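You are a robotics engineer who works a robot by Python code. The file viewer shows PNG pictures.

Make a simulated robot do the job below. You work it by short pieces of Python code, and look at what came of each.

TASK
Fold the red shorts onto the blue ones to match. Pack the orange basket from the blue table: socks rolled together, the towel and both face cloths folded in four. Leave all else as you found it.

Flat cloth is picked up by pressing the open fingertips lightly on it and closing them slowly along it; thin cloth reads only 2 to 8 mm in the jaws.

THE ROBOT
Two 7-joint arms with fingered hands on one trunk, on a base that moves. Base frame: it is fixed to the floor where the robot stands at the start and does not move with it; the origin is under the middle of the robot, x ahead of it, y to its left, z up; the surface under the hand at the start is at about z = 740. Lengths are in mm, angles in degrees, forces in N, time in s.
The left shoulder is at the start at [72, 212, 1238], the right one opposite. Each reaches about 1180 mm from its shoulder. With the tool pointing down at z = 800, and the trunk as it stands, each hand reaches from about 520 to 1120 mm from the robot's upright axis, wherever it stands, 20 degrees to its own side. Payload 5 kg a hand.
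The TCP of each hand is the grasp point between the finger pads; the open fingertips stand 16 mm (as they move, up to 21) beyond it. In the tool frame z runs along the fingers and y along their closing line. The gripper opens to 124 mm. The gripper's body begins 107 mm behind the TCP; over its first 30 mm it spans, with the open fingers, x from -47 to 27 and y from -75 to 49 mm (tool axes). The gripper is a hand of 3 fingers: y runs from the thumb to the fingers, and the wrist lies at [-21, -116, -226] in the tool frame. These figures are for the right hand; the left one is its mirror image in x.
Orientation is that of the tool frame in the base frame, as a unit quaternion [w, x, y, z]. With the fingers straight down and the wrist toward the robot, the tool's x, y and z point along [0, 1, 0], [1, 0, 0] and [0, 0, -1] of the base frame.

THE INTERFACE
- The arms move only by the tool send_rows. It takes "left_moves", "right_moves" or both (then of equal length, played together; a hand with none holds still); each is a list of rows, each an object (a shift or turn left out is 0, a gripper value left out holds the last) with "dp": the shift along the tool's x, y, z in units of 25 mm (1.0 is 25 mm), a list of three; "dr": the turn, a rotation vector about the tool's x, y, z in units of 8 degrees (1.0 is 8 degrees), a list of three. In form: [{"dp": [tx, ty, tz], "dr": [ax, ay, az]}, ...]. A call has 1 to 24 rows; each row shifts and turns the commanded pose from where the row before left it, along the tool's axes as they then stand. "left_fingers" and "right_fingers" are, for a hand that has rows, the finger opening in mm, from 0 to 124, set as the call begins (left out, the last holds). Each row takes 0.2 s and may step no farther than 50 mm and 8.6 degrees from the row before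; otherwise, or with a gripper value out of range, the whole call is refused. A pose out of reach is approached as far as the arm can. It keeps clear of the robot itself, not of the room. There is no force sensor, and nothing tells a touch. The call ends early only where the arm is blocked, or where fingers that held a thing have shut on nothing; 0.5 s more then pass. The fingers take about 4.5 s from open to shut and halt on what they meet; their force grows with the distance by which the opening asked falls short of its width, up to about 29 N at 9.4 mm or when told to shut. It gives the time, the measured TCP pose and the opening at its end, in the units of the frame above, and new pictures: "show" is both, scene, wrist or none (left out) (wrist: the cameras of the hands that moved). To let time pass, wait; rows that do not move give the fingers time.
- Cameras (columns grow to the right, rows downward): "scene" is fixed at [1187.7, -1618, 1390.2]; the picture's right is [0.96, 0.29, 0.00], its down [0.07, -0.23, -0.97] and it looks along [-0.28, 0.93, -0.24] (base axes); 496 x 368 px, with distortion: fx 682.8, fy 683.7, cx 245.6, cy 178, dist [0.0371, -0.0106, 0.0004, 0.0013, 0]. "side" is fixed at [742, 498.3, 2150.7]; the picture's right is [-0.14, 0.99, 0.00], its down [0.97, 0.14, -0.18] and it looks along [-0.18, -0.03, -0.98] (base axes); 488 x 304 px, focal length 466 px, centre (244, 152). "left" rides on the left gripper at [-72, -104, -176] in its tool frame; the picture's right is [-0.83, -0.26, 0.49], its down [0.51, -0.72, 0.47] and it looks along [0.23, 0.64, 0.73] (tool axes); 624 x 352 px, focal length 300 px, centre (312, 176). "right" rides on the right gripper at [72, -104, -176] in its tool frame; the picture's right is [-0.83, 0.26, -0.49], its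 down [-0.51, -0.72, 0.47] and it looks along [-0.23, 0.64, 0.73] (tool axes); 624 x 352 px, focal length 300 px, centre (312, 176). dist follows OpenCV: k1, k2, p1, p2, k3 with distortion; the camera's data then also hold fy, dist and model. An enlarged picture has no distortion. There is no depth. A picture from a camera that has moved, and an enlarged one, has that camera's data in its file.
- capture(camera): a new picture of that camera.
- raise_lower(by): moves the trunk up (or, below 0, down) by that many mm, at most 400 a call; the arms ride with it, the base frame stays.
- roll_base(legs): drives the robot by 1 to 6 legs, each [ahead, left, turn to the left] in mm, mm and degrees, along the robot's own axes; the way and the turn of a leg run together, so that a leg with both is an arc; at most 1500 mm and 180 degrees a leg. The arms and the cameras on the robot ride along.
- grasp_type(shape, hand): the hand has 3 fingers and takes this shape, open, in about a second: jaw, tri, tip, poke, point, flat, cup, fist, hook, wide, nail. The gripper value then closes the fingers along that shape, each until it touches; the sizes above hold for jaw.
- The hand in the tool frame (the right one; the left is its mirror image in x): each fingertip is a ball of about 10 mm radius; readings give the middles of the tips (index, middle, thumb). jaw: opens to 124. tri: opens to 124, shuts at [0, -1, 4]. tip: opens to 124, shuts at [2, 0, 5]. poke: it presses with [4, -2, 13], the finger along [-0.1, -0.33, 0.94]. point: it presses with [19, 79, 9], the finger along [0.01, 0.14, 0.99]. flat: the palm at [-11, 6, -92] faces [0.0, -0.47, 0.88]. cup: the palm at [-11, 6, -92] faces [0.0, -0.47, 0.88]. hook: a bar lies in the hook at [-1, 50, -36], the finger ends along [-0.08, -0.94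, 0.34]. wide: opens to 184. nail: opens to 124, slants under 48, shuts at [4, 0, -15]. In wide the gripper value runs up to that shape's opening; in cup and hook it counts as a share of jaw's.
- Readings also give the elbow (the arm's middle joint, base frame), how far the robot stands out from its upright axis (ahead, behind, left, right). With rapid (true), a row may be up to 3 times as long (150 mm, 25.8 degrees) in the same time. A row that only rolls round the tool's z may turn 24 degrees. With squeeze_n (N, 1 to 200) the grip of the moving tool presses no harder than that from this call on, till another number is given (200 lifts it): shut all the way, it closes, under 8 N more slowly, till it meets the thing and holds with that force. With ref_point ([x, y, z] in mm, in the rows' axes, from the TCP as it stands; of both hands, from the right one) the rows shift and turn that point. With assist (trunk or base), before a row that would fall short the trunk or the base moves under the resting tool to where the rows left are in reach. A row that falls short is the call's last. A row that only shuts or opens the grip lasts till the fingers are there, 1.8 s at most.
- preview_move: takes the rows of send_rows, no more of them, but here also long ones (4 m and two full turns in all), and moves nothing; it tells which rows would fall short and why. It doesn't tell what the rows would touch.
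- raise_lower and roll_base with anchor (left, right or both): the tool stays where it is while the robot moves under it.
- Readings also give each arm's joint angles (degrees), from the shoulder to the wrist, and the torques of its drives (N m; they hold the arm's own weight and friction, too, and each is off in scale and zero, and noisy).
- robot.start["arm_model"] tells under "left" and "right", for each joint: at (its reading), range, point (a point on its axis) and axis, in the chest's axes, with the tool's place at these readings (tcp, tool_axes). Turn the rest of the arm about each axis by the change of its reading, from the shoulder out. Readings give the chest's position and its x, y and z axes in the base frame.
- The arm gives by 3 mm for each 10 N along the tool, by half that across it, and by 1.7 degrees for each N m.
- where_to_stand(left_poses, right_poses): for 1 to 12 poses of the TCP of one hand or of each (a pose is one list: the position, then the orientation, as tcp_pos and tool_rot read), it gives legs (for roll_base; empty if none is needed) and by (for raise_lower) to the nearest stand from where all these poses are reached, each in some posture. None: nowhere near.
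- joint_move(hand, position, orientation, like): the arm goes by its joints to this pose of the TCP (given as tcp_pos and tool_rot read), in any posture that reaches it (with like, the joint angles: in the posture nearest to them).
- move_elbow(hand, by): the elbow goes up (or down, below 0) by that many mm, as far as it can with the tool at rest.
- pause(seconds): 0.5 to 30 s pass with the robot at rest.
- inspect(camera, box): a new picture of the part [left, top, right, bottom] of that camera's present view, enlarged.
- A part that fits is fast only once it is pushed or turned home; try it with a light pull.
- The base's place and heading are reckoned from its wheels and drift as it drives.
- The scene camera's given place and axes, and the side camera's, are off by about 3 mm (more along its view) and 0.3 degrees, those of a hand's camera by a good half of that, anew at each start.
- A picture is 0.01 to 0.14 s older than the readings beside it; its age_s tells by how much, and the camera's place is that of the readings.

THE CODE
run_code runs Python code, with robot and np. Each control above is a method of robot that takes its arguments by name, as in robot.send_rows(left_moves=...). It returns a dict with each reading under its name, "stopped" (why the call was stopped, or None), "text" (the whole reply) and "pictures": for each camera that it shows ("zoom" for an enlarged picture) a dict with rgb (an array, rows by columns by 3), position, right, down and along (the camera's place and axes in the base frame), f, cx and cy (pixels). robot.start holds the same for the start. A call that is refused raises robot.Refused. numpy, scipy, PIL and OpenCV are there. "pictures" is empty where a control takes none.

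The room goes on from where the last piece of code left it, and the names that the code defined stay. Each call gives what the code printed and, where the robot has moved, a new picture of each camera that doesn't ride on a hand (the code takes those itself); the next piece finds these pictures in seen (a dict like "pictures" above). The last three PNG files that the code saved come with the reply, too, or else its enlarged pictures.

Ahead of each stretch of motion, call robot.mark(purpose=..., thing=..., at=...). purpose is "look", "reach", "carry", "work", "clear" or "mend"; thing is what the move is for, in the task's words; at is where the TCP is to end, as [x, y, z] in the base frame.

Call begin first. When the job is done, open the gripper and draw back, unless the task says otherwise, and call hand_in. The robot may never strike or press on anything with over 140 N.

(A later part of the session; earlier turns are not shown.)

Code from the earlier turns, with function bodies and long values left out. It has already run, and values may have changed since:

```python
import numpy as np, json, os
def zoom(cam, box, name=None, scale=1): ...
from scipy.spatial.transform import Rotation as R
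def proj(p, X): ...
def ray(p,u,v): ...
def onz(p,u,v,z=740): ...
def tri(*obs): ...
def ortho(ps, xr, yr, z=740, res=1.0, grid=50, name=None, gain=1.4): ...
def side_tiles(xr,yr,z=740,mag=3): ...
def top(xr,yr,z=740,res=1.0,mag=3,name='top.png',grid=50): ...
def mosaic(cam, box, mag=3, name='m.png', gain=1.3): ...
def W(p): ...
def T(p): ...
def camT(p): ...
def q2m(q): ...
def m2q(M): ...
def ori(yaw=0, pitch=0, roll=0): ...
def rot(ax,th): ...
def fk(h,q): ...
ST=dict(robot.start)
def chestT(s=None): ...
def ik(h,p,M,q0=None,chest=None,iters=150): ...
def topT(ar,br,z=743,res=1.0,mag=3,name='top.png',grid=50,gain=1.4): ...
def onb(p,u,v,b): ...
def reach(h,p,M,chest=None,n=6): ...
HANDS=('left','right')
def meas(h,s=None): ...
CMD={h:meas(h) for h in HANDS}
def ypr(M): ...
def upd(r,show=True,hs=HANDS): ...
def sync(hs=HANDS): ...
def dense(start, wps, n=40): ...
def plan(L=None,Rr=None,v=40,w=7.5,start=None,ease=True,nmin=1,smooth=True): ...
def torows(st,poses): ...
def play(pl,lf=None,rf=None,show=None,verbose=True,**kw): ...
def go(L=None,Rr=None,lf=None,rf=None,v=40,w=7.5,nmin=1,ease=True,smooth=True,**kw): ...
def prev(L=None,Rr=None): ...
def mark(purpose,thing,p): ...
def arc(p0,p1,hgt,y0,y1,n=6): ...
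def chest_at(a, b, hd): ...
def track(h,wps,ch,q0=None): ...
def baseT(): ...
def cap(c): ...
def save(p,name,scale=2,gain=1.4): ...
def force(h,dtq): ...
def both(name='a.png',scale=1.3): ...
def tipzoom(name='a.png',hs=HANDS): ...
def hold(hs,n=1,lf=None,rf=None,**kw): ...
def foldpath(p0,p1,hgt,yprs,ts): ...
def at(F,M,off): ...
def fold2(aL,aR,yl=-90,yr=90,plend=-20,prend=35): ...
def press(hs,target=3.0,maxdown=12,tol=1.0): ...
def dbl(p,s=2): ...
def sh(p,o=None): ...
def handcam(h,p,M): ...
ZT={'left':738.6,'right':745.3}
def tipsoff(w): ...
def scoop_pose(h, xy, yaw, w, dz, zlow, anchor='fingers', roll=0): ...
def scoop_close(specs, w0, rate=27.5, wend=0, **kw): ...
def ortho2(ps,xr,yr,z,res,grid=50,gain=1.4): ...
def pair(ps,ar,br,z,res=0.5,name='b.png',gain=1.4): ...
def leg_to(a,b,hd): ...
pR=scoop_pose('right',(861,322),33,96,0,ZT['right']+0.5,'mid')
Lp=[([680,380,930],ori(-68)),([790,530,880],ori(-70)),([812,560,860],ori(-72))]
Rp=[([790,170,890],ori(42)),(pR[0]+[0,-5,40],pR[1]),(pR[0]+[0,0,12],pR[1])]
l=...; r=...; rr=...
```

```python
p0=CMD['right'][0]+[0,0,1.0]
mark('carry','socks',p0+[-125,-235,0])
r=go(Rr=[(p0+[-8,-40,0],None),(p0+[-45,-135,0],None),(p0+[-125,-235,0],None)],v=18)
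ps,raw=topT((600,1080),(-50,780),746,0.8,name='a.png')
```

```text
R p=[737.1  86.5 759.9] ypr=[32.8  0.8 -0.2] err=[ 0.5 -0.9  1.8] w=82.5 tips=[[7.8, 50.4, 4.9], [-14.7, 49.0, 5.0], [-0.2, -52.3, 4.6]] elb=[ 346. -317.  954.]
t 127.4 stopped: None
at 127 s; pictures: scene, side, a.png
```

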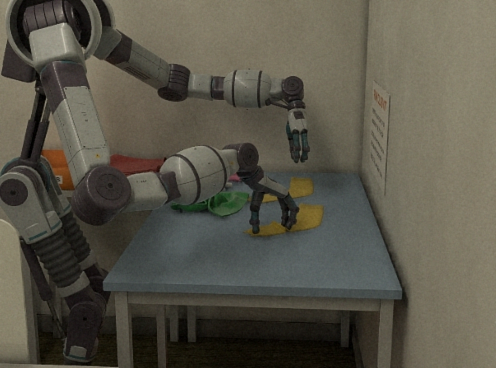

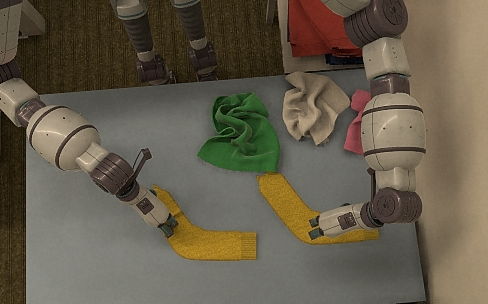

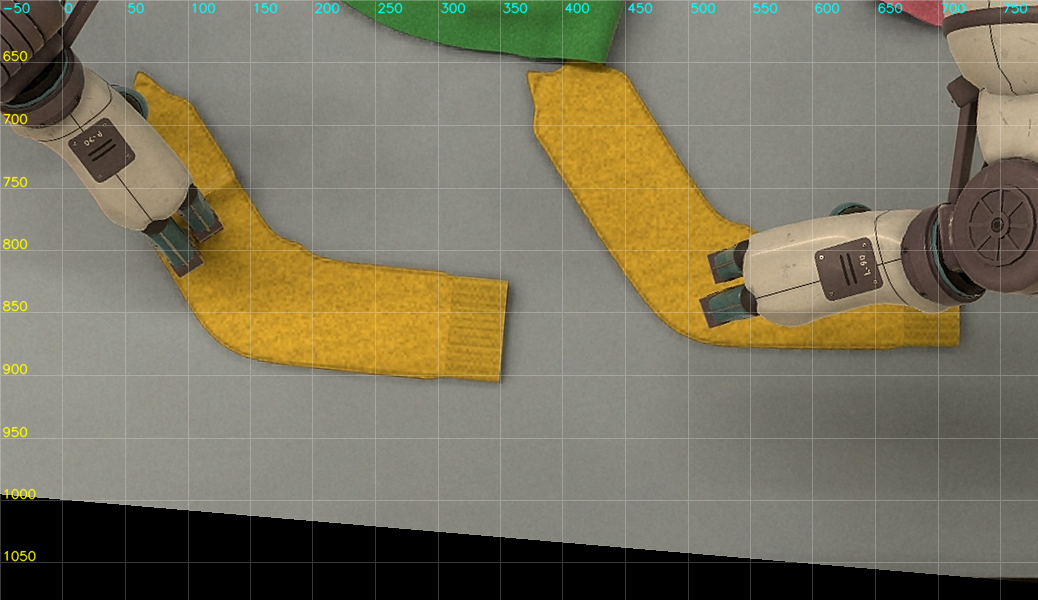

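```python
F1=(716,441); F2=(834,520)
pR=scoop_pose('right',F1,33,36,0,ZT['right']-2.5,'fingers'); pL=scoop_pose('left',F2,-72,36,0,ZT['left']-2.5,'fingers')
p0=CMD['right'][0]
Rp=[(p0+[0,3,35],None),([735,250,845],None),(pR[0]+[8,-12,55],pR[1]),(pR[0]+[0,0,14],pR[1])]
Lp=[([813,559,857],None),([818,553,835],None),(pL[0]+[0,0,50],pL[1]),(pL[0]+[0,0,14],pL[1])]
mark('reach','socks',pR[0])
r=prev(Lp,Rp)
if 'short' not in r['text']:
    r=go(L=Lp,Rr=Rp,lf=36,rf=36,v=30)
    l,rr=both('c.png'); pair([l,rr],(600,950),(300,650),[743,750],0.6,'a.png')
    ps,raw=topT((600,1000),(-50,420),748,0.6,name='b.png')
```

```text
every row is in reach
left fingertips at the last pose, as now bent (base frame): [[688.0, 691.0, 760.0], [709.0, 703.0, 760.0], [668.0, 741.0, 761.0]]
right fingertips at the last pose, as now bent (base frame): [[608.0, 611.0, 767.0], [625.0, 595.0, 767.0], [543.0, 532.0, 765.0]]
L p=[817.4 553.1 840.7] ypr=[-71.9   0.    0.1] err=[-8.1  6.8 76.3] w=36.9 tips=[[-8.5, 27.1, 5.2], [15.7, 28.2, 4.3], [-1.0, -29.6, 2.9]] elb=[ 361.  668. 1105.]
R p=[735.8 212.1 842.5] ypr=[33.   0.7 -0.1] err=[  42.9 -213.8   71.4] w=37.2 tips=[[8.0, 27.7, 5.2], [-15.0, 27.7, 5.3], [0.2, -29.5, 2.4]] elb=[ 405. -217.  938.]
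t 129.2 stopped: stopped in row 7 (right hand): the held thing left the tool; the commanded pose is now the measured one
time_s: 129.2
left_tcp_pos: [672.0, 722.8, 840.7]
left_tool_rot: [0.0, 0.963, 0.268, 0.001]
left_gripper_width: 36.9
left_shape: jaw
left_fingertips: [[-8.5, 27.1, 5.2], [15.7, 28.2, 4.3], [-1.0, -29.6, 2.9]]
left_joint angles: [63.9, 41.1, -46.8, 64.6, 92.9, -74.9, -73.9]
left_joint torques: [41.8, 15.92, 14.79, 8.67, 1.22, 0.26, 0.19]
left_elbow: [201.1, 732.1, 1104.9]
right_tcp_pos: [669.2, 372
at 129 s; pictures: scene, side, c.png, a.png, b.png
```

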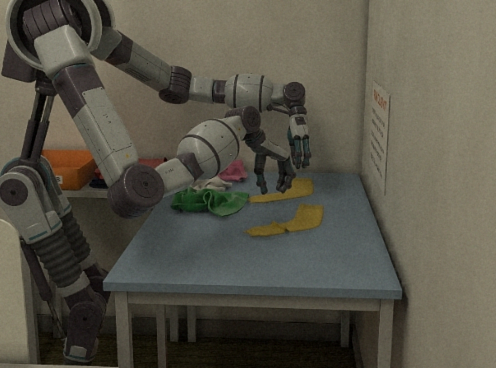

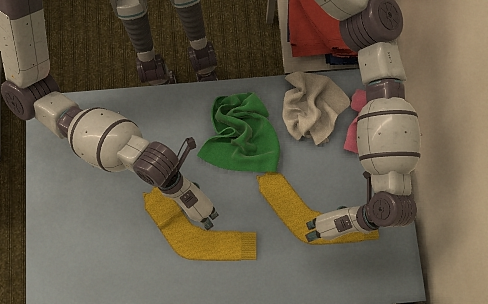

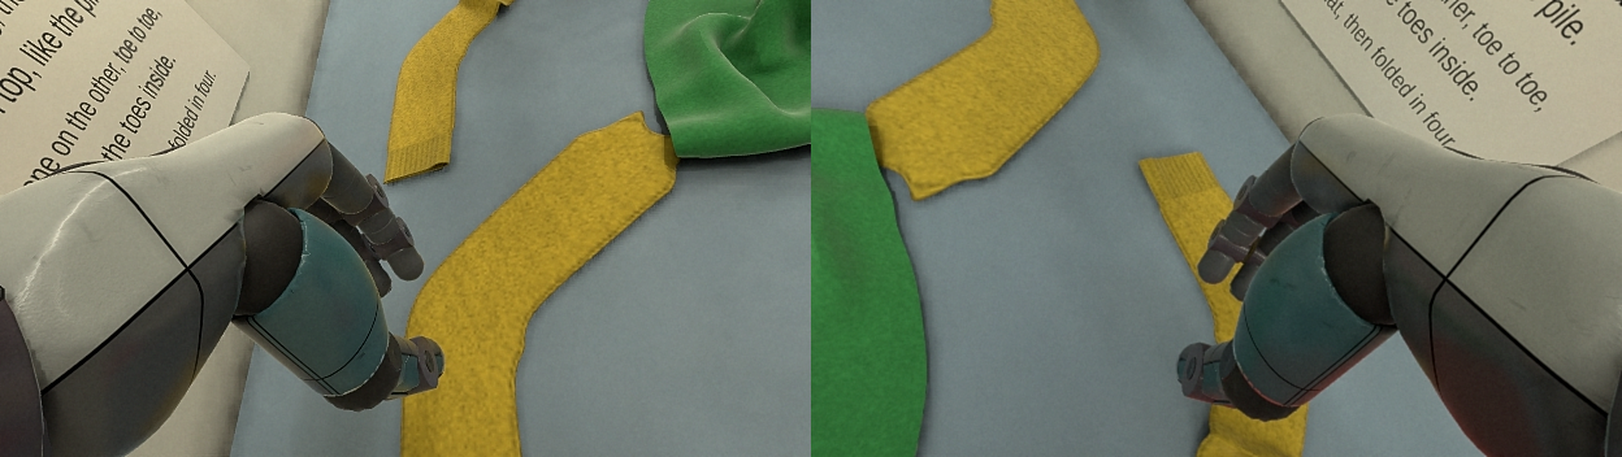

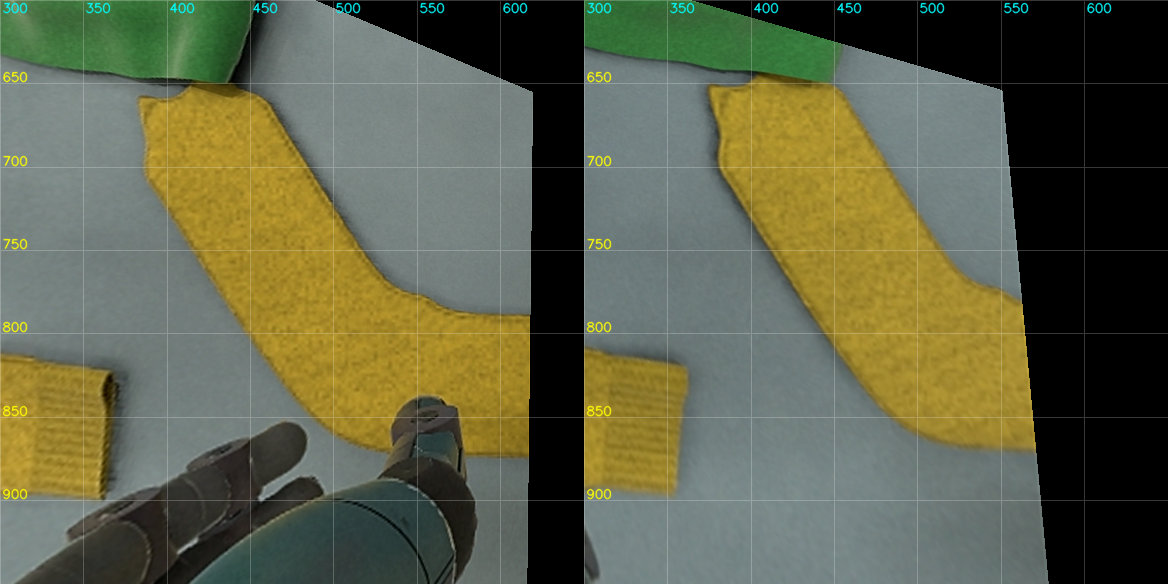

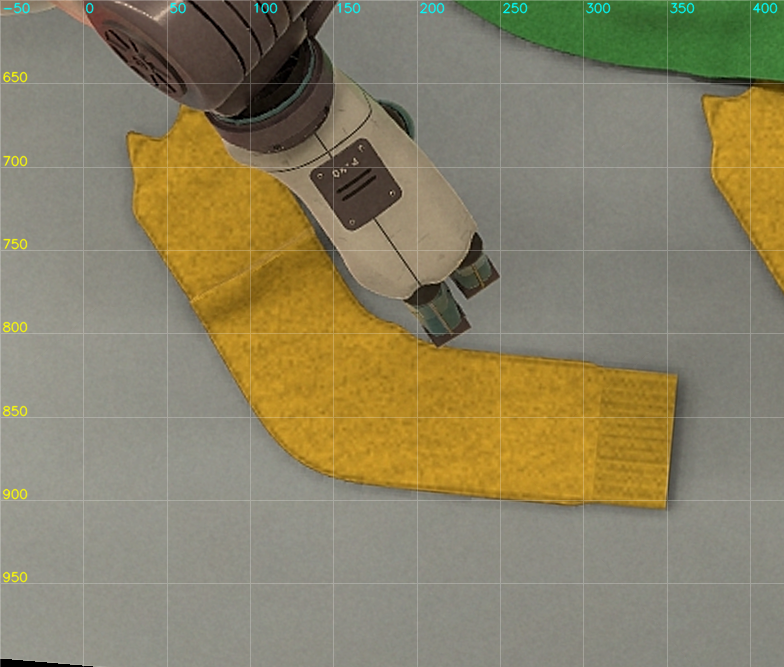

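```python
F1=(716,443); F2=(832,524)
pR=scoop_pose('right',F1,33,37,0,ZT['right']-2.5,'fingers'); pL=scoop_pose('left',F2,-72,37,0,ZT['left']-2.5,'fingers')
Rp=[(pR[0]+[10,-40,70],pR[1]),(pR[0]+[0,0,16],pR[1])]
Lp=[(pL[0]+[0,0,55],pL[1]),(pL[0]+[0,0,16],pL[1])]
r=go(L=Lp,Rr=Rp,v=30,verbose=False)
r=go(L=[pL],Rr=[pR],v=6)
tipzoom('a.png')
```

```text
L p=[823.2 550.8 753.3] ypr=[-72.    1.3   0.2] err=[-0.1  0.1  2.9] w=37.5 tips=[[-8.5, 27.1, 5.2], [15.7, 28.2, 4.3], [0.0, -29.2, 2.9]] elb=[ 377.  631. 1074.]
R p=[691.3 428.1 761.4] ypr=[32.9  1.3  0. ] err=[-1.1  0.4  4.3] w=36.6 tips=[[8.0, 27.7, 5.2], [-15.0, 27.7, 5.3], [-1.3, -28.8, 2.5]] elb=[395. -41. 916.]
t 133.0 stopped: None
at 133 s; pictures: scene, side, a.png
```

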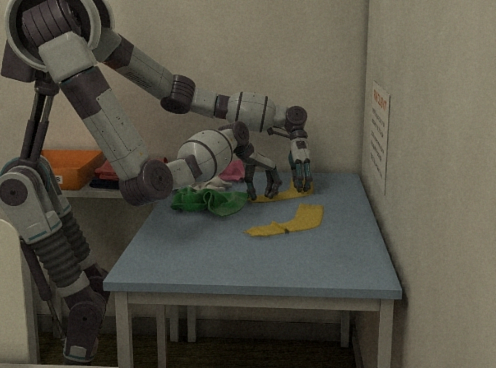

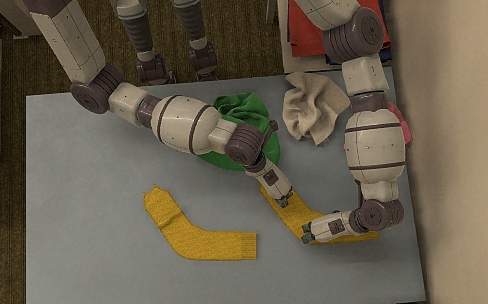

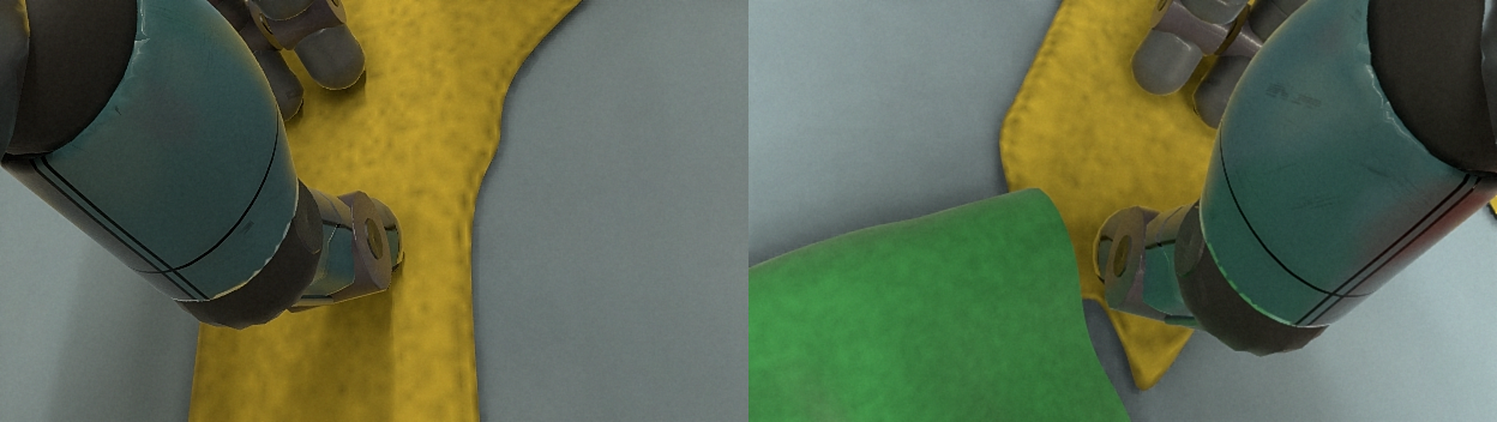

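```python
mark('work','socks',[707,437,758])
r=scoop_close({'left':dict(xy=F2,yaw=-72,dz=0,zlow=ZT['left']-1.5,anchor='fingers'),'right':dict(xy=F1,yaw=33,dz=0,zlow=ZT['right']-0.5,anchor='fingers')},37)
r=hold(HANDS,1,lf=0,rf=0)
pL0=CMD['left']; pR0=CMD['right']
mark('carry','socks',pR0[0]+[23,-350,15])
r=go(L=[(pL0[0]+[0,-2,25],None),(pL0[0]+[10,-30,80],None)],Rr=[(pR0[0]+[3,0,25],None),(pR0[0]+[14,-28,80],None)],v=20)
tipzoom('a.png'); zoom('scene',[200,140,360,260],'b.png',1.8);
```

```text
L p=[828.9 534.6 754.6] ypr=[-71.8   4.1   0.1] err=[-0.   1.3  3.2] w=0.0 tips=[[-8.3, 6.7, 6.4], [16.0, 5.0, 5.5], [0.8, -11.8, 5.8]] elb=[ 379.  624. 1069.]
R p=[706.7 437.1 760.7] ypr=[32.9  3.9 -0.2] err=[-1.  -0.5  1.6] w=4.0 tips=[[9.0, 9.0, 4.0], [-15.2, 7.0, 3.2], [-0.1, -1.1, -1.1]] elb=[401. -37. 918.]
t 135.4 stopped: None
L p=[828.7 534.1 752.9] ypr=[-71.8   4.2   0. ] err=[-0.3  0.7  1.5] w=0.0 tips=[[-8.4, 1.9, 5.2], [15.8, 3.3, 3.9], [1.0, -6.7, 3.3]] elb=[ 379.  624. 1068.]
R p=[707.3 437.2 760.8] ypr=[32.9  3.9 -0.2] err=[-0.5 -0.4  1.7] w=1.9 tips=[[9.5, 9.5, 4.0], [-15.0, 4.5, 0.8], [1.1, 0.1, -1.6]] elb=[401. -37. 918.]
t 136.4 stopped: None
L p=[839.3 504.6 830.9] ypr=[-71.8   4.3  -0. ] err=[ 0.4  1.3 -0.5] w=0.0 tips=[[-8.4, 1.9, 5.2], [15.8, 3.3, 3.9], [1.0, -6.7, 3.3]] elb=[ 377.  643. 1089.]
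R p=[721.6 410.5 838.9] ypr=[33.1  4.  -0.2] err=[-0.1  0.8 -0.2] w=0.9 tips=[[3.7, 11.1, 5.4], [-16.6, 4.0, 2.3], [-2.5, -0.9, -0.4]] elb=[425. -54. 930.]
t 138.4 stopped: None
at 139 s; pictures: scene, side, a.png, b.png
```

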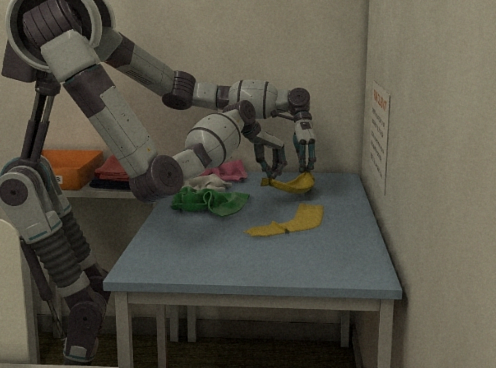

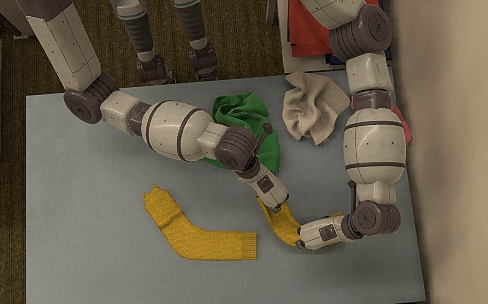

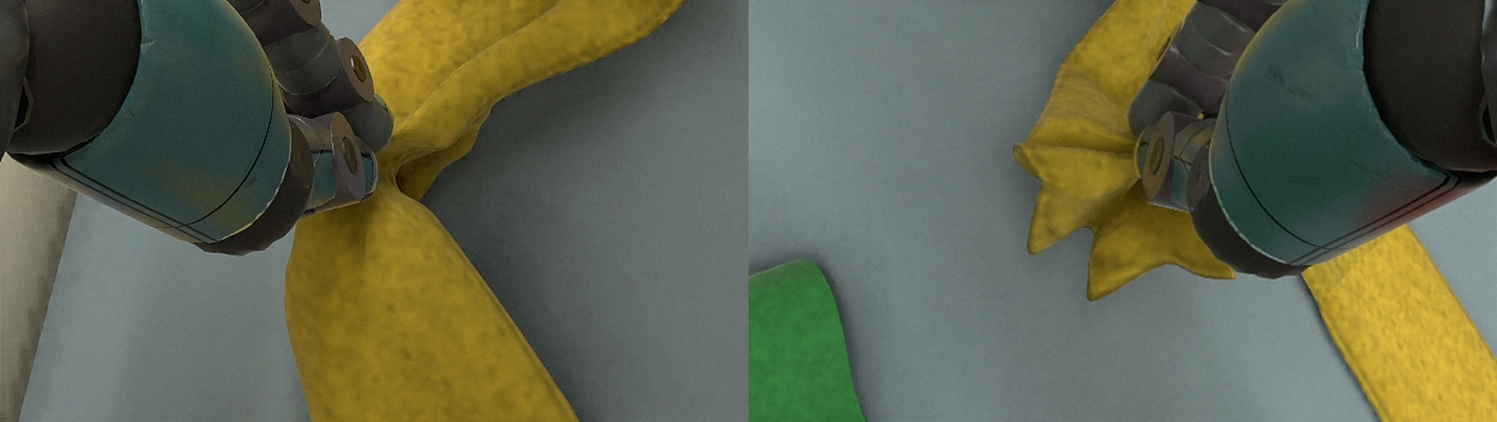

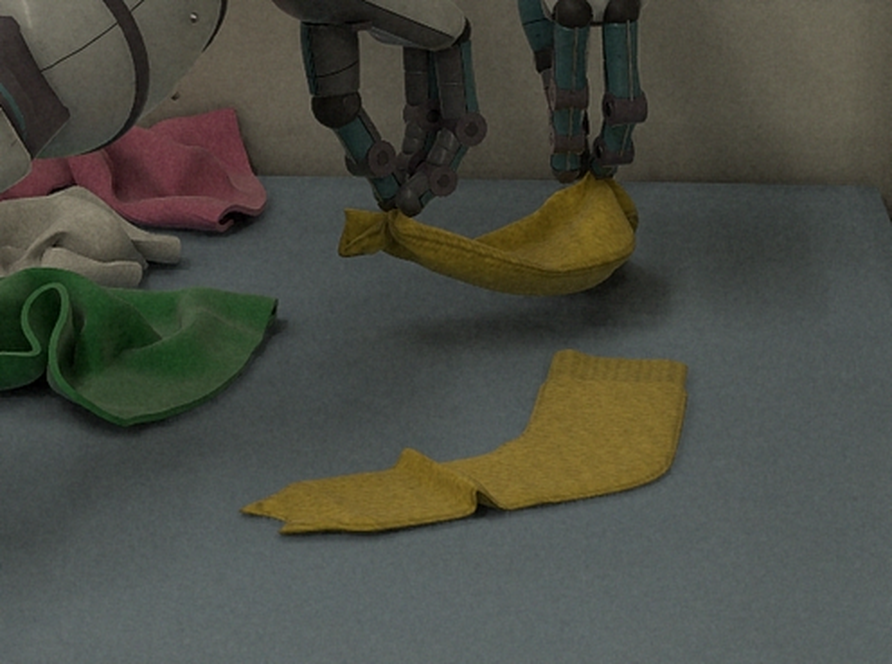

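```python
zR=ZT['right']+15; zL=ZT['left']+15
Lp=[([856,400,zL+115],ori(-74,4)),([858,290,zL+105],ori(-76,4)),([852,215,zL+60],ori(-77,4)),([848,178,zL+30],ori(-77,4)),([847,170,zL+14],ori(-77,4))]
Rp=[([738,312,zR+105],ori(32,4)),([738,203,zR+95],ori(30,4)),([731,128,zR+60],ori(30,4)),([727,92,zR+32],ori(30,4)),([728,85,zR+15],ori(30,4))]
r=go(L=Lp,Rr=Rp,v=24)
l,rr=both('c.png'); zoom('scene',[220,165,360,270],'b.png',1.8); ps,raw=topT((600,1000),(-50,420),750,0.6,name='a.png')
```

```text
L p=[847.1 170.5 767.2] ypr=[-76.9   3.9  -0.1] err=[ 0.1  0.5 -0.4] w=0.0 tips=[[-8.4, 1.9, 5.2], [15.8, 3.3, 3.9], [1.0, -6.7, 3.3]] elb=[ 442.  494. 1032.]
R p=[727.7  85.5 775.4] ypr=[30.   3.8 -0.1] err=[-0.3  0.5  0.1] w=0.9 tips=[[3.7, 11.1, 5.4], [-16.6, 4.0, 2.3], [-2.2, -0.9, -1.3]] elb=[ 334. -331.  958.]
t 142.8 stopped: None
at 143 s; pictures: scene, side, c.png, b.png, a.png
```

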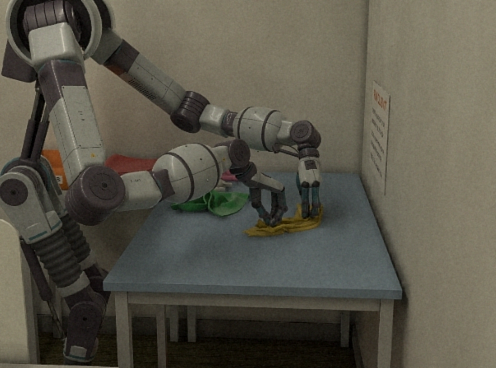

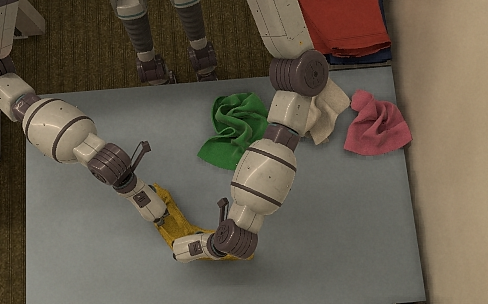

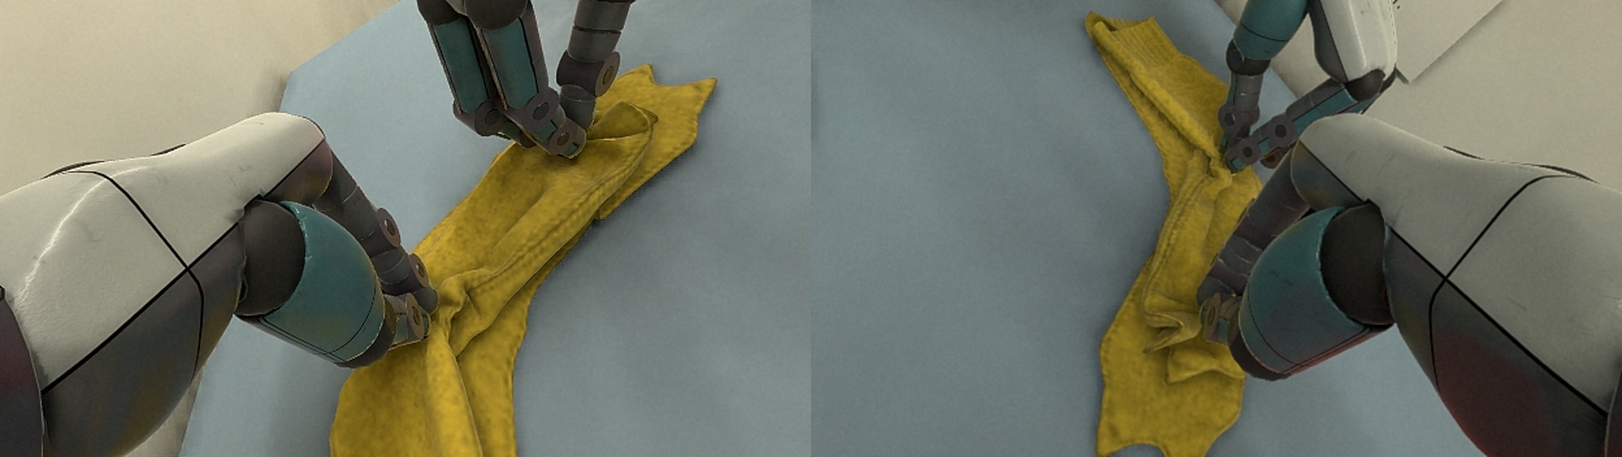

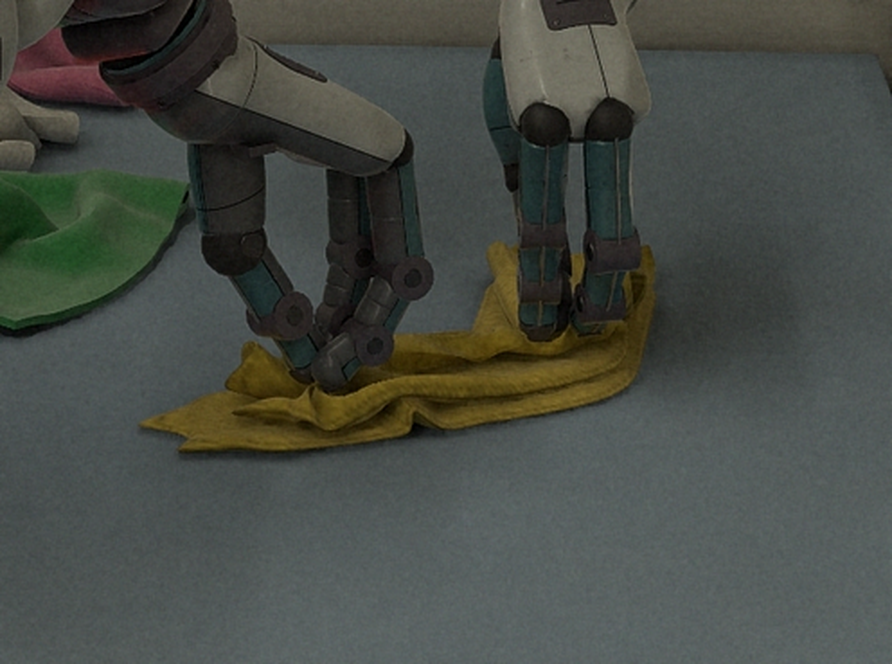

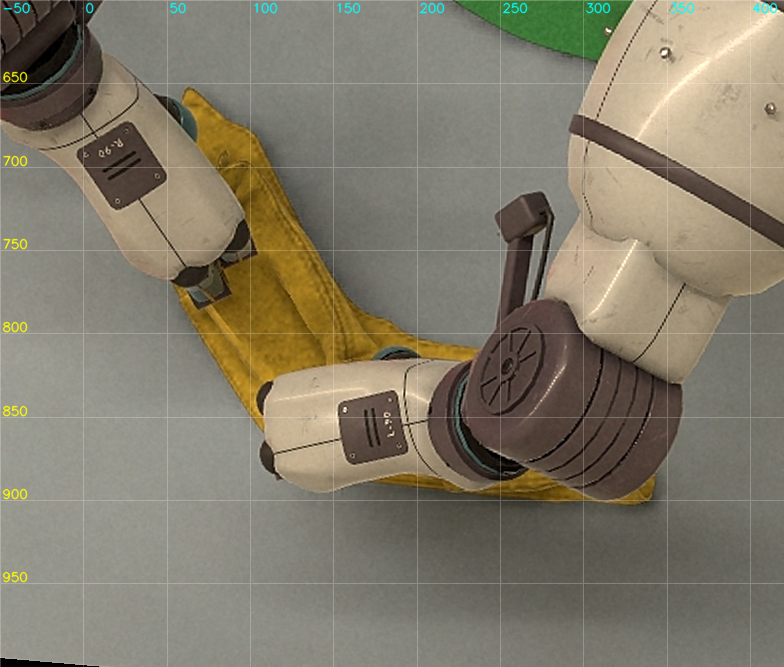

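```python
def scoop_open(specs,w1,w0=0,rate=27.5,**kw):
    n=int(np.ceil((w1-w0)/rate/0.2))
    pl={h:[scoop_pose(h,s['xy'],s['yaw'],min(w1,w0+rate*0.2*(i+1)),s['dz'],s['zlow'],s.get('anchor','fingers')) for i in range(n)] for h,s in specs.items()}
    return play(pl,lf=w1,rf=w1,**kw)
mark('clear','socks',[712,76,768])
r=go(L=[([846,167,zL+9],None)],Rr=[([720,80,zR+9],None)],v=6,verbose=False)
r=scoop_open({'left':dict(xy=(848,159),yaw=-77,dz=0,zlow=ZT['left']+8),'right':dict(xy=(729,85),yaw=30,dz=0,zlow=ZT['right']+8)},40)
l,rr=both('c.png'); zoom('scene',[220,165,360,270],'b.png',1.8);
```

```text
L p=[841.3 188.2 760.9] ypr=[-76.9   1.6  -0. ] err=[-0.   0.3  0. ] w=40.6 tips=[[-9.2, 29.3, 5.2], [15.2, 30.8, 5.1], [-0.1, -31.3, 3.7]] elb=[ 439.  505. 1036.]
R p=[703.9  70.2 767.4] ypr=[30.   1.4 -0. ] err=[ 0.6  0.1 -0.2] w=37.2 tips=[[9.6, 29.1, 5.4], [-15.1, 30.3, 5.4], [0.8, -30.2, 3.0]] elb=[ 323. -344.  962.]
t 146.6 stopped: None
at 147 s; pictures: scene, side, c.png, b.png
```

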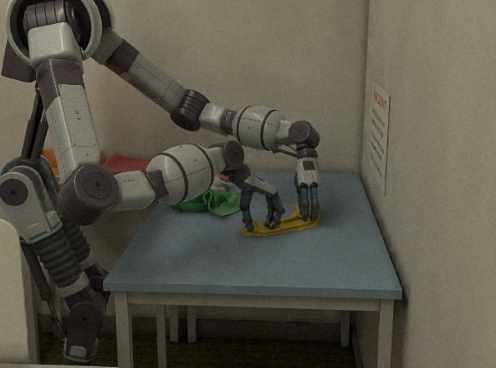

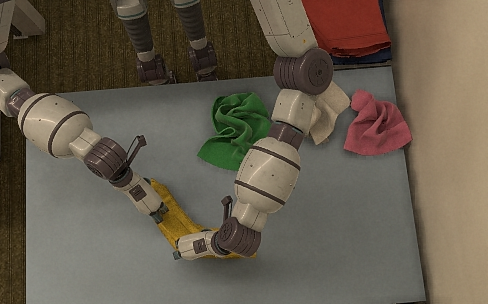

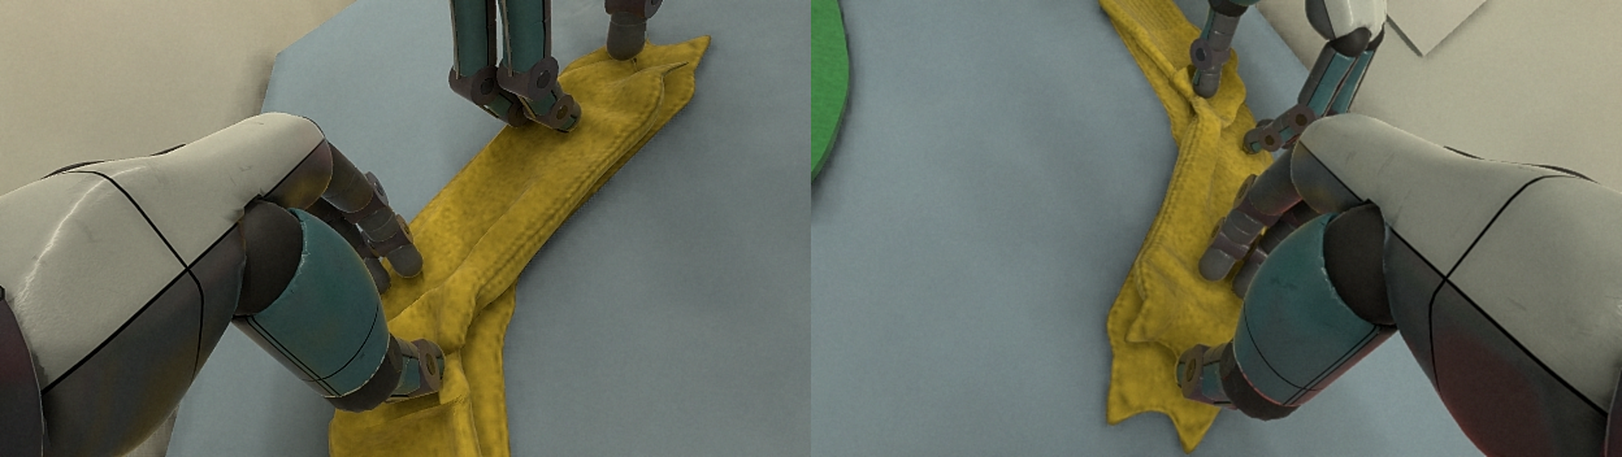

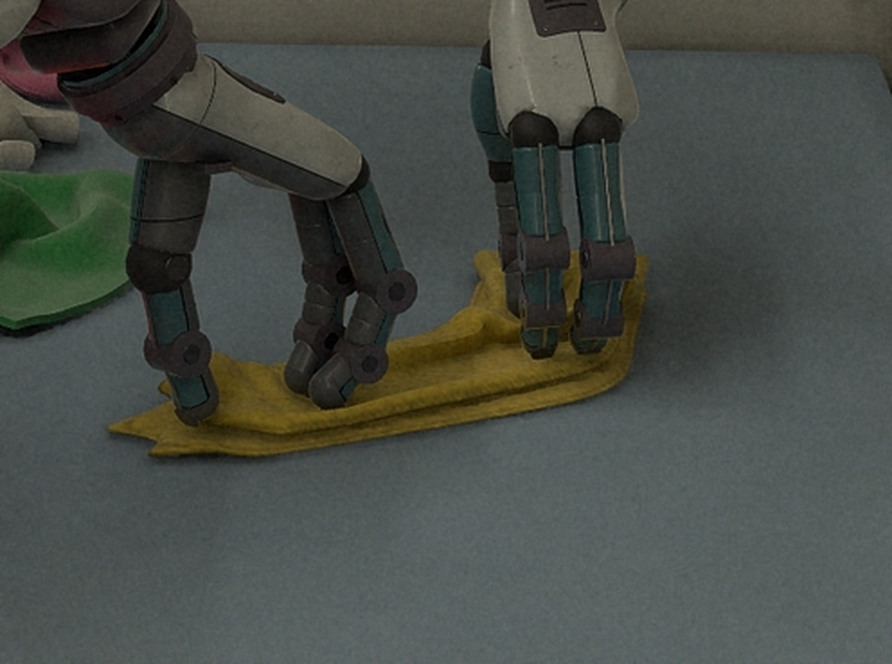

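```python
mark('reach','socks',[660,45,815])
Lp=[(CMD['left'][0]+[0,2,35],None),([790,300,870],ori(-60)),([700,450,920],ori(-45))]
Rp=[(CMD['right'][0]+[0,0,25],None),([680,55,810],ori(30,6)),([640,30,815],ori(30,12))]
r=go(L=Lp,Rr=Rp,rf=62,v=36)
l,rr=both('c.png'); zoom('scene',[210,175,340,272],'b.png',1.8); ps,raw=topT((600,960),(-50,420),752,0.5,name='a.png',mag=4)
```

```text
L p=[700.1 450.2 919.7] ypr=[-45.    0.2   0.1] err=[ 0.1  0.2 -0.3] w=40.6 tips=[[-9.2, 29.3, 5.2], [15.2, 30.8, 5.1], [-0.1, -31.3, 3.7]] elb=[ 235.  744. 1128.]
R p=[640.6  30.3 814.4] ypr=[29.9 12.   0.1] err=[ 0.6  0.3 -0.6] w=58.9 tips=[[8.2, 40.1, 5.6], [-16.0, 41.5, 5.7], [0.3, -40.5, 3.7]] elb=[ 240. -418.  998.]
t 149.5 stopped: None
at 150 s; pictures: scene, side, c.png, b.png, a.png
```

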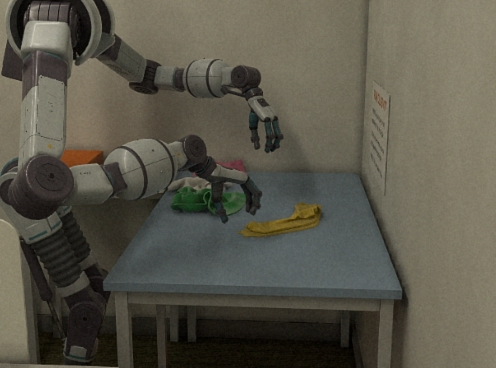

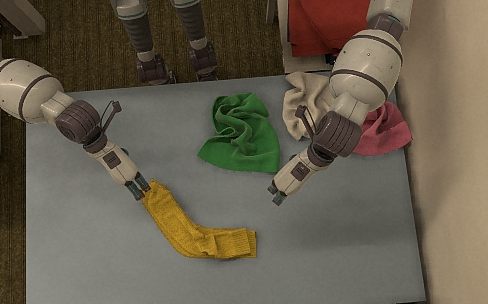

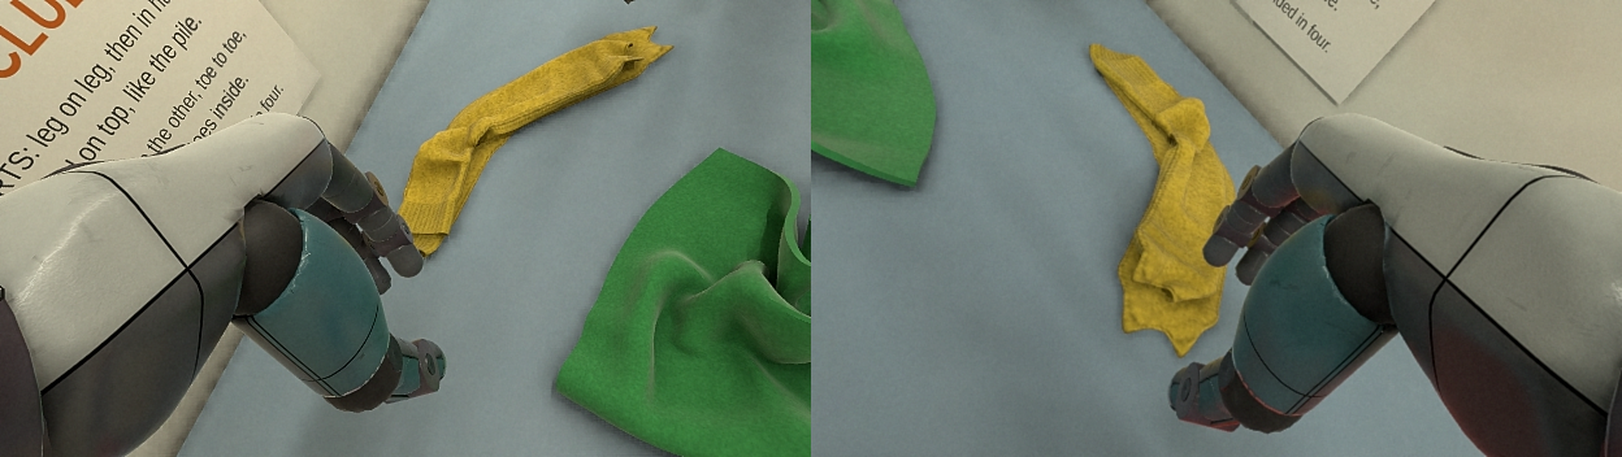

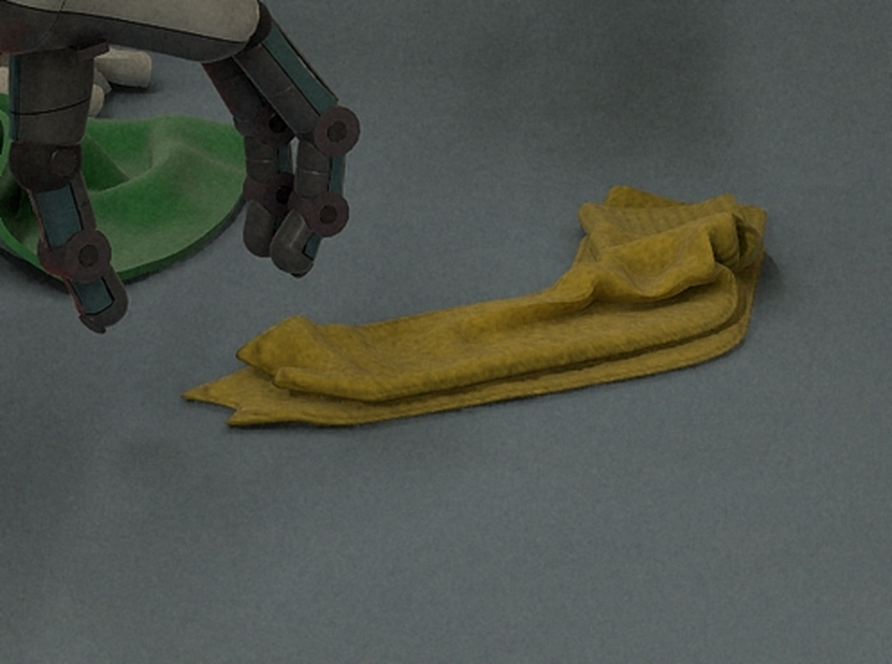

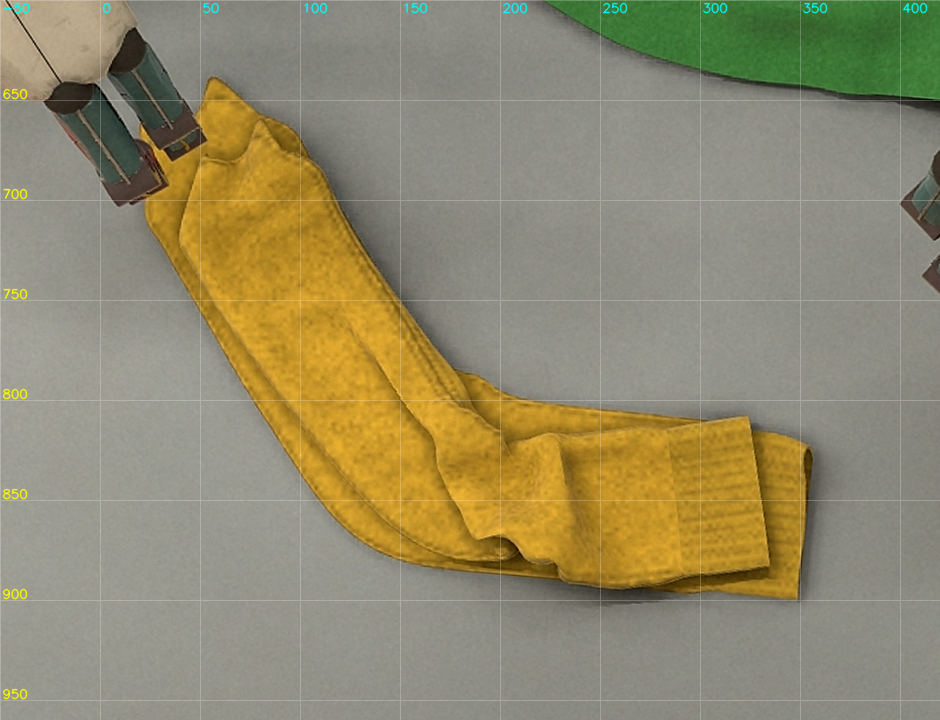

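```python
for yaw,xy in ((31,(715,85)),(45,(790,125)),(70,(835,190)),(88,(850,290))):
    print(yaw); r=prev(None,[([xy[0],xy[1],775],ori(yaw,25)),([xy[0],xy[1],790],ori(yaw,-20)),([xy[0],xy[1],800],ori(yaw,-45)),([xy[0],xy[1],800],ori(yaw,-58)),([xy[0]+30*np.cos(np.radians(yaw)),xy[1]+30*np.sin(np.radians(yaw)),830],ori(yaw,-58))])
    print(track('right',[([xy[0],xy[1],800],ori(yaw,p)) for p in (25,-20,-45,-58)],chestT(),ST['right_joint angles']))
```

```text
31
every row is in reach
right fingertips at the last pose, as now bent (base frame): [[705.0, 283.0, 793.0], [723.0, 266.0, 792.0], [681.0, 248.0, 862.0]]
[(0, 117, -36), (0, 105, -86), (0, 87, -105), (0, 76, -113)]
45
every row is in reach
right fingertips at the last pose, as now bent (base frame): [[759.0, 345.0, 793.0], [780.0, 332.0, 792.0], [744.0, 304.0, 862.0]]
[(0, 104, -27), (0, 91, -76), (0, 71, -96), (0, 57, -104)]
70
every row is in reach
right fingertips at the last pose, as now bent (base frame): [[768.0, 421.0, 793.0], [792.0, 419.0, 792.0], [771.0, 378.0, 862.0]]
[(0, 85, -24), (0, 76, -59), (0, 57, -80), (0, 42, -89)]
88
right hand would fall short: row 5 (row 5: the arm is stretched; short by 32.0 mm and 0.0 degrees; the last pose is in reach with the trunk moved by -150.0 mm; with assist the robot looks for a place from which the rows are in reach)
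right fingertips at the last pose, as now bent (base frame): [[745.0, 519.0, 793.0], [769.0, 524.0, 792.0], [762.0, 479.0, 862.0]]
[(0, 66, -45), (0, 61, -62), (0, 41, -78), (0, 13, -84)]
at 150 s; pictures: scene, side
```

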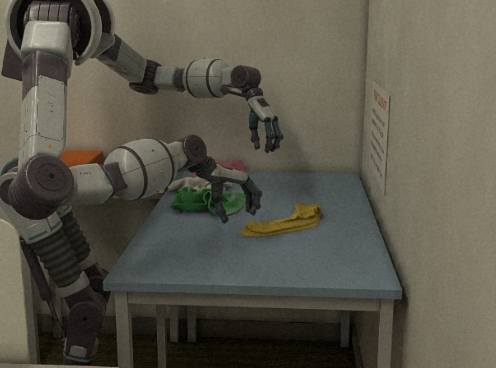

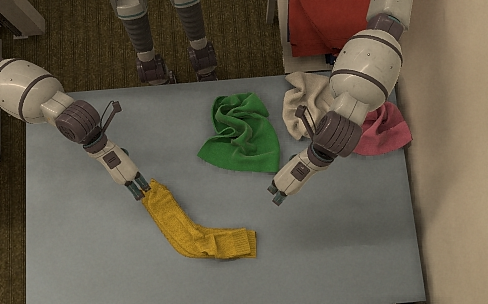

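```python
def U(yaw): return np.array([np.cos(np.radians(yaw)),np.sin(np.radians(yaw))])
O=np.array([649,43.]); yw=31; zt=ZT['right']
def lat(yaw,d): return np.array([-np.sin(np.radians(yaw)),np.cos(np.radians(yaw))])*d
Fp=O+U(yw)*56+lat(yw,3)
p=scoop_pose('right',Fp,yw,54,4,zt-1.5,'fingers')
mark('reach','socks',p[0])
r=go(Rr=[(p[0]+[-5,-3,25],p[1]),p],rf=54,v=12,verbose=False)
mark('work','socks',np.r_[O+U(yw)*100,790])
r=scoop_close({'right':dict(xy=Fp,yaw=yw,dz=5,zlow=zt-1,anchor='fingers')},54,wend=3)
lz=camT(zoom('left',[420,0,600,102],'c.png',1.5)); zoom('scene',[215,190,305,257],'b.png',1.6);
```

```text
R p=[687.   69.7 761.8] ypr=[31.1 18.4  0. ] err=[0.6 0.8 0.7] w=2.5 tips=[[8.2, 6.8, 3.8], [-15.4, 8.5, 3.7], [0.4, -9.7, 2.4]] elb=[ 242. -367.  955.]
t 153.9 stopped: None
at 154 s; pictures: scene, side, c.png, b.png
```

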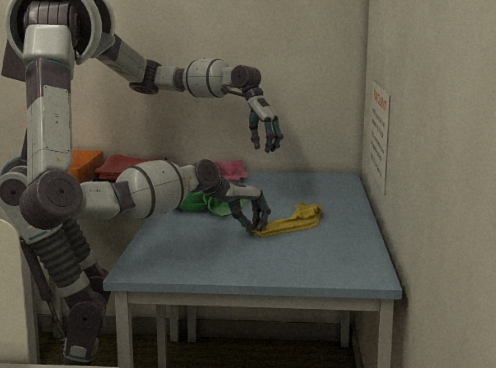

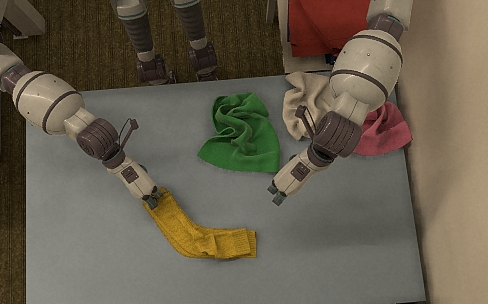

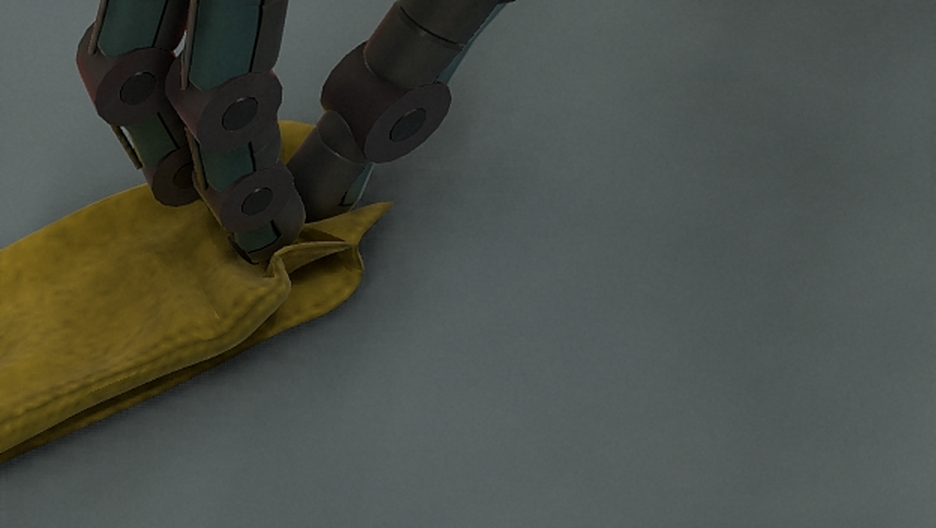

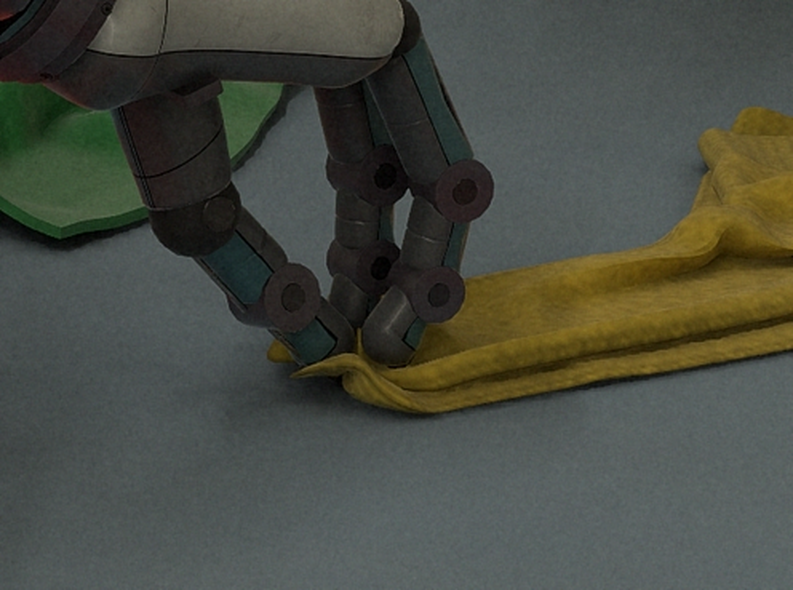

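```python
def fpose(O,yaw,x,z,pitch,w,anchor='fingers',d=3):
    t,f=tipsoff(w); xy=O+U(yaw)*x+lat(yaw,d)
    return at([xy[0],xy[1],zt+z],ori(yaw,pitch),{'fingers':f,'thumb':t,'mid':(t+f)/2}[anchor])
r=go(Rr=[fpose(O,yw,60,38,8,0),fpose(O,yw,76,54,-15,0),fpose(O,yw,94,52,-35,0),fpose(O,yw,104,40,-48,0)],v=12,w=7)
lz=camT(zoom('left',[400,0,580,102],'c.png',1.5)); zoom('scene',[225,185,325,260],'b.png',1.6);
```

```text
R p=[734.7  98.7 795.4] ypr=[ 30.9 -47.9  -0. ] err=[ 0.4  1.  -0.3] w=4.7 tips=[[9.0, 10.8, 4.9], [-15.2, 10.8, 4.2], [0.5, -12.4, 3.1]] elb=[ 506. -181. 1005.]
t 157.0 stopped: None
at 157 s; pictures: scene, side, c.png, b.png
```

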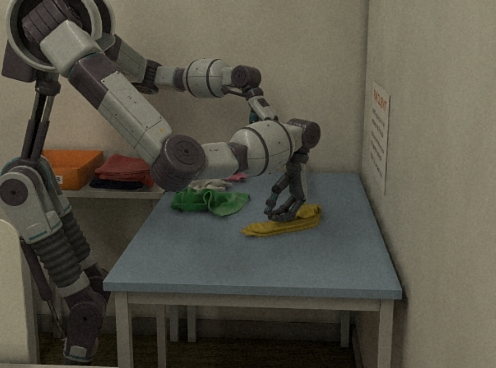

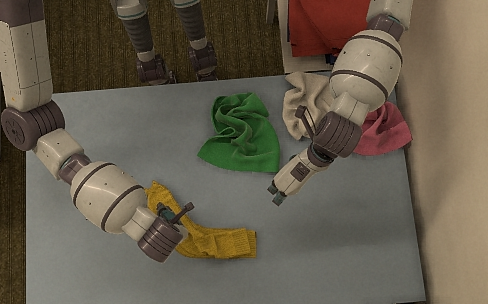

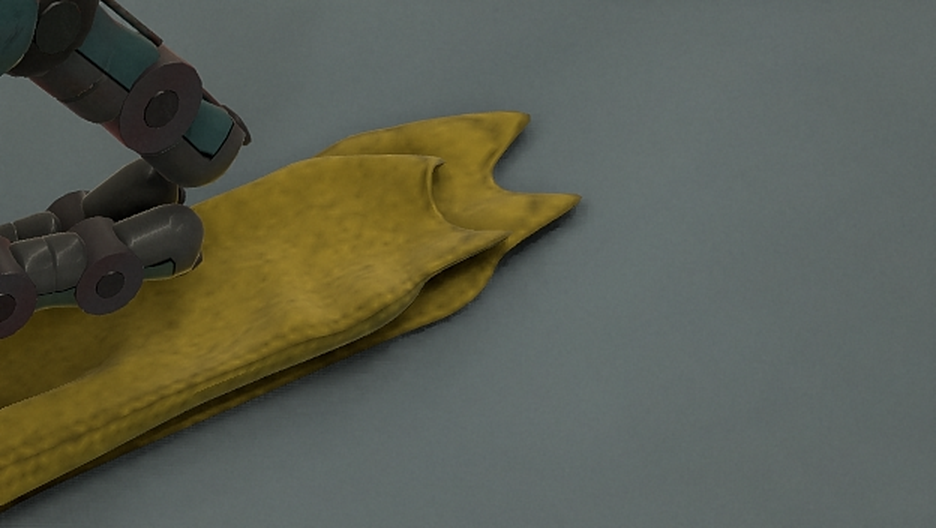

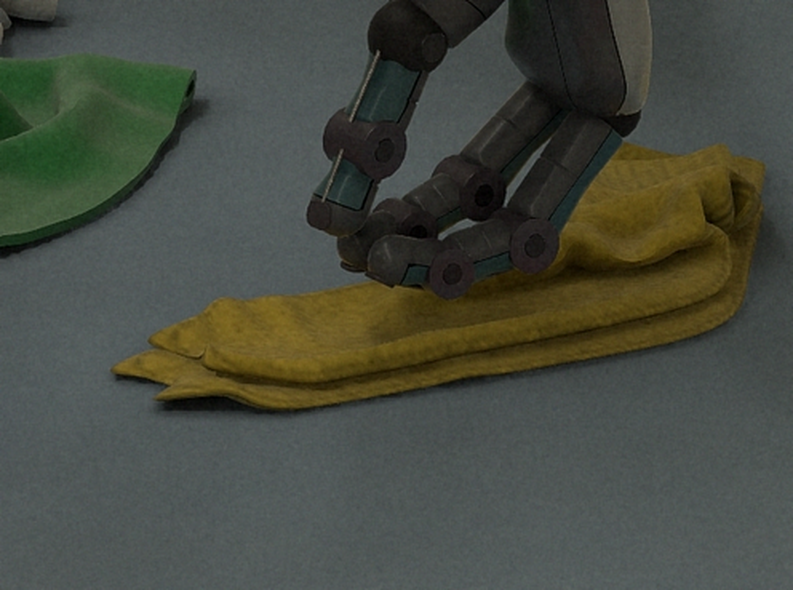

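```python
ps,raw=topT((610,800),(-20,170),752,0.3,name='a.png',mag=5,grid=20)
```

```text
at 157 s; pictures: a.png
```

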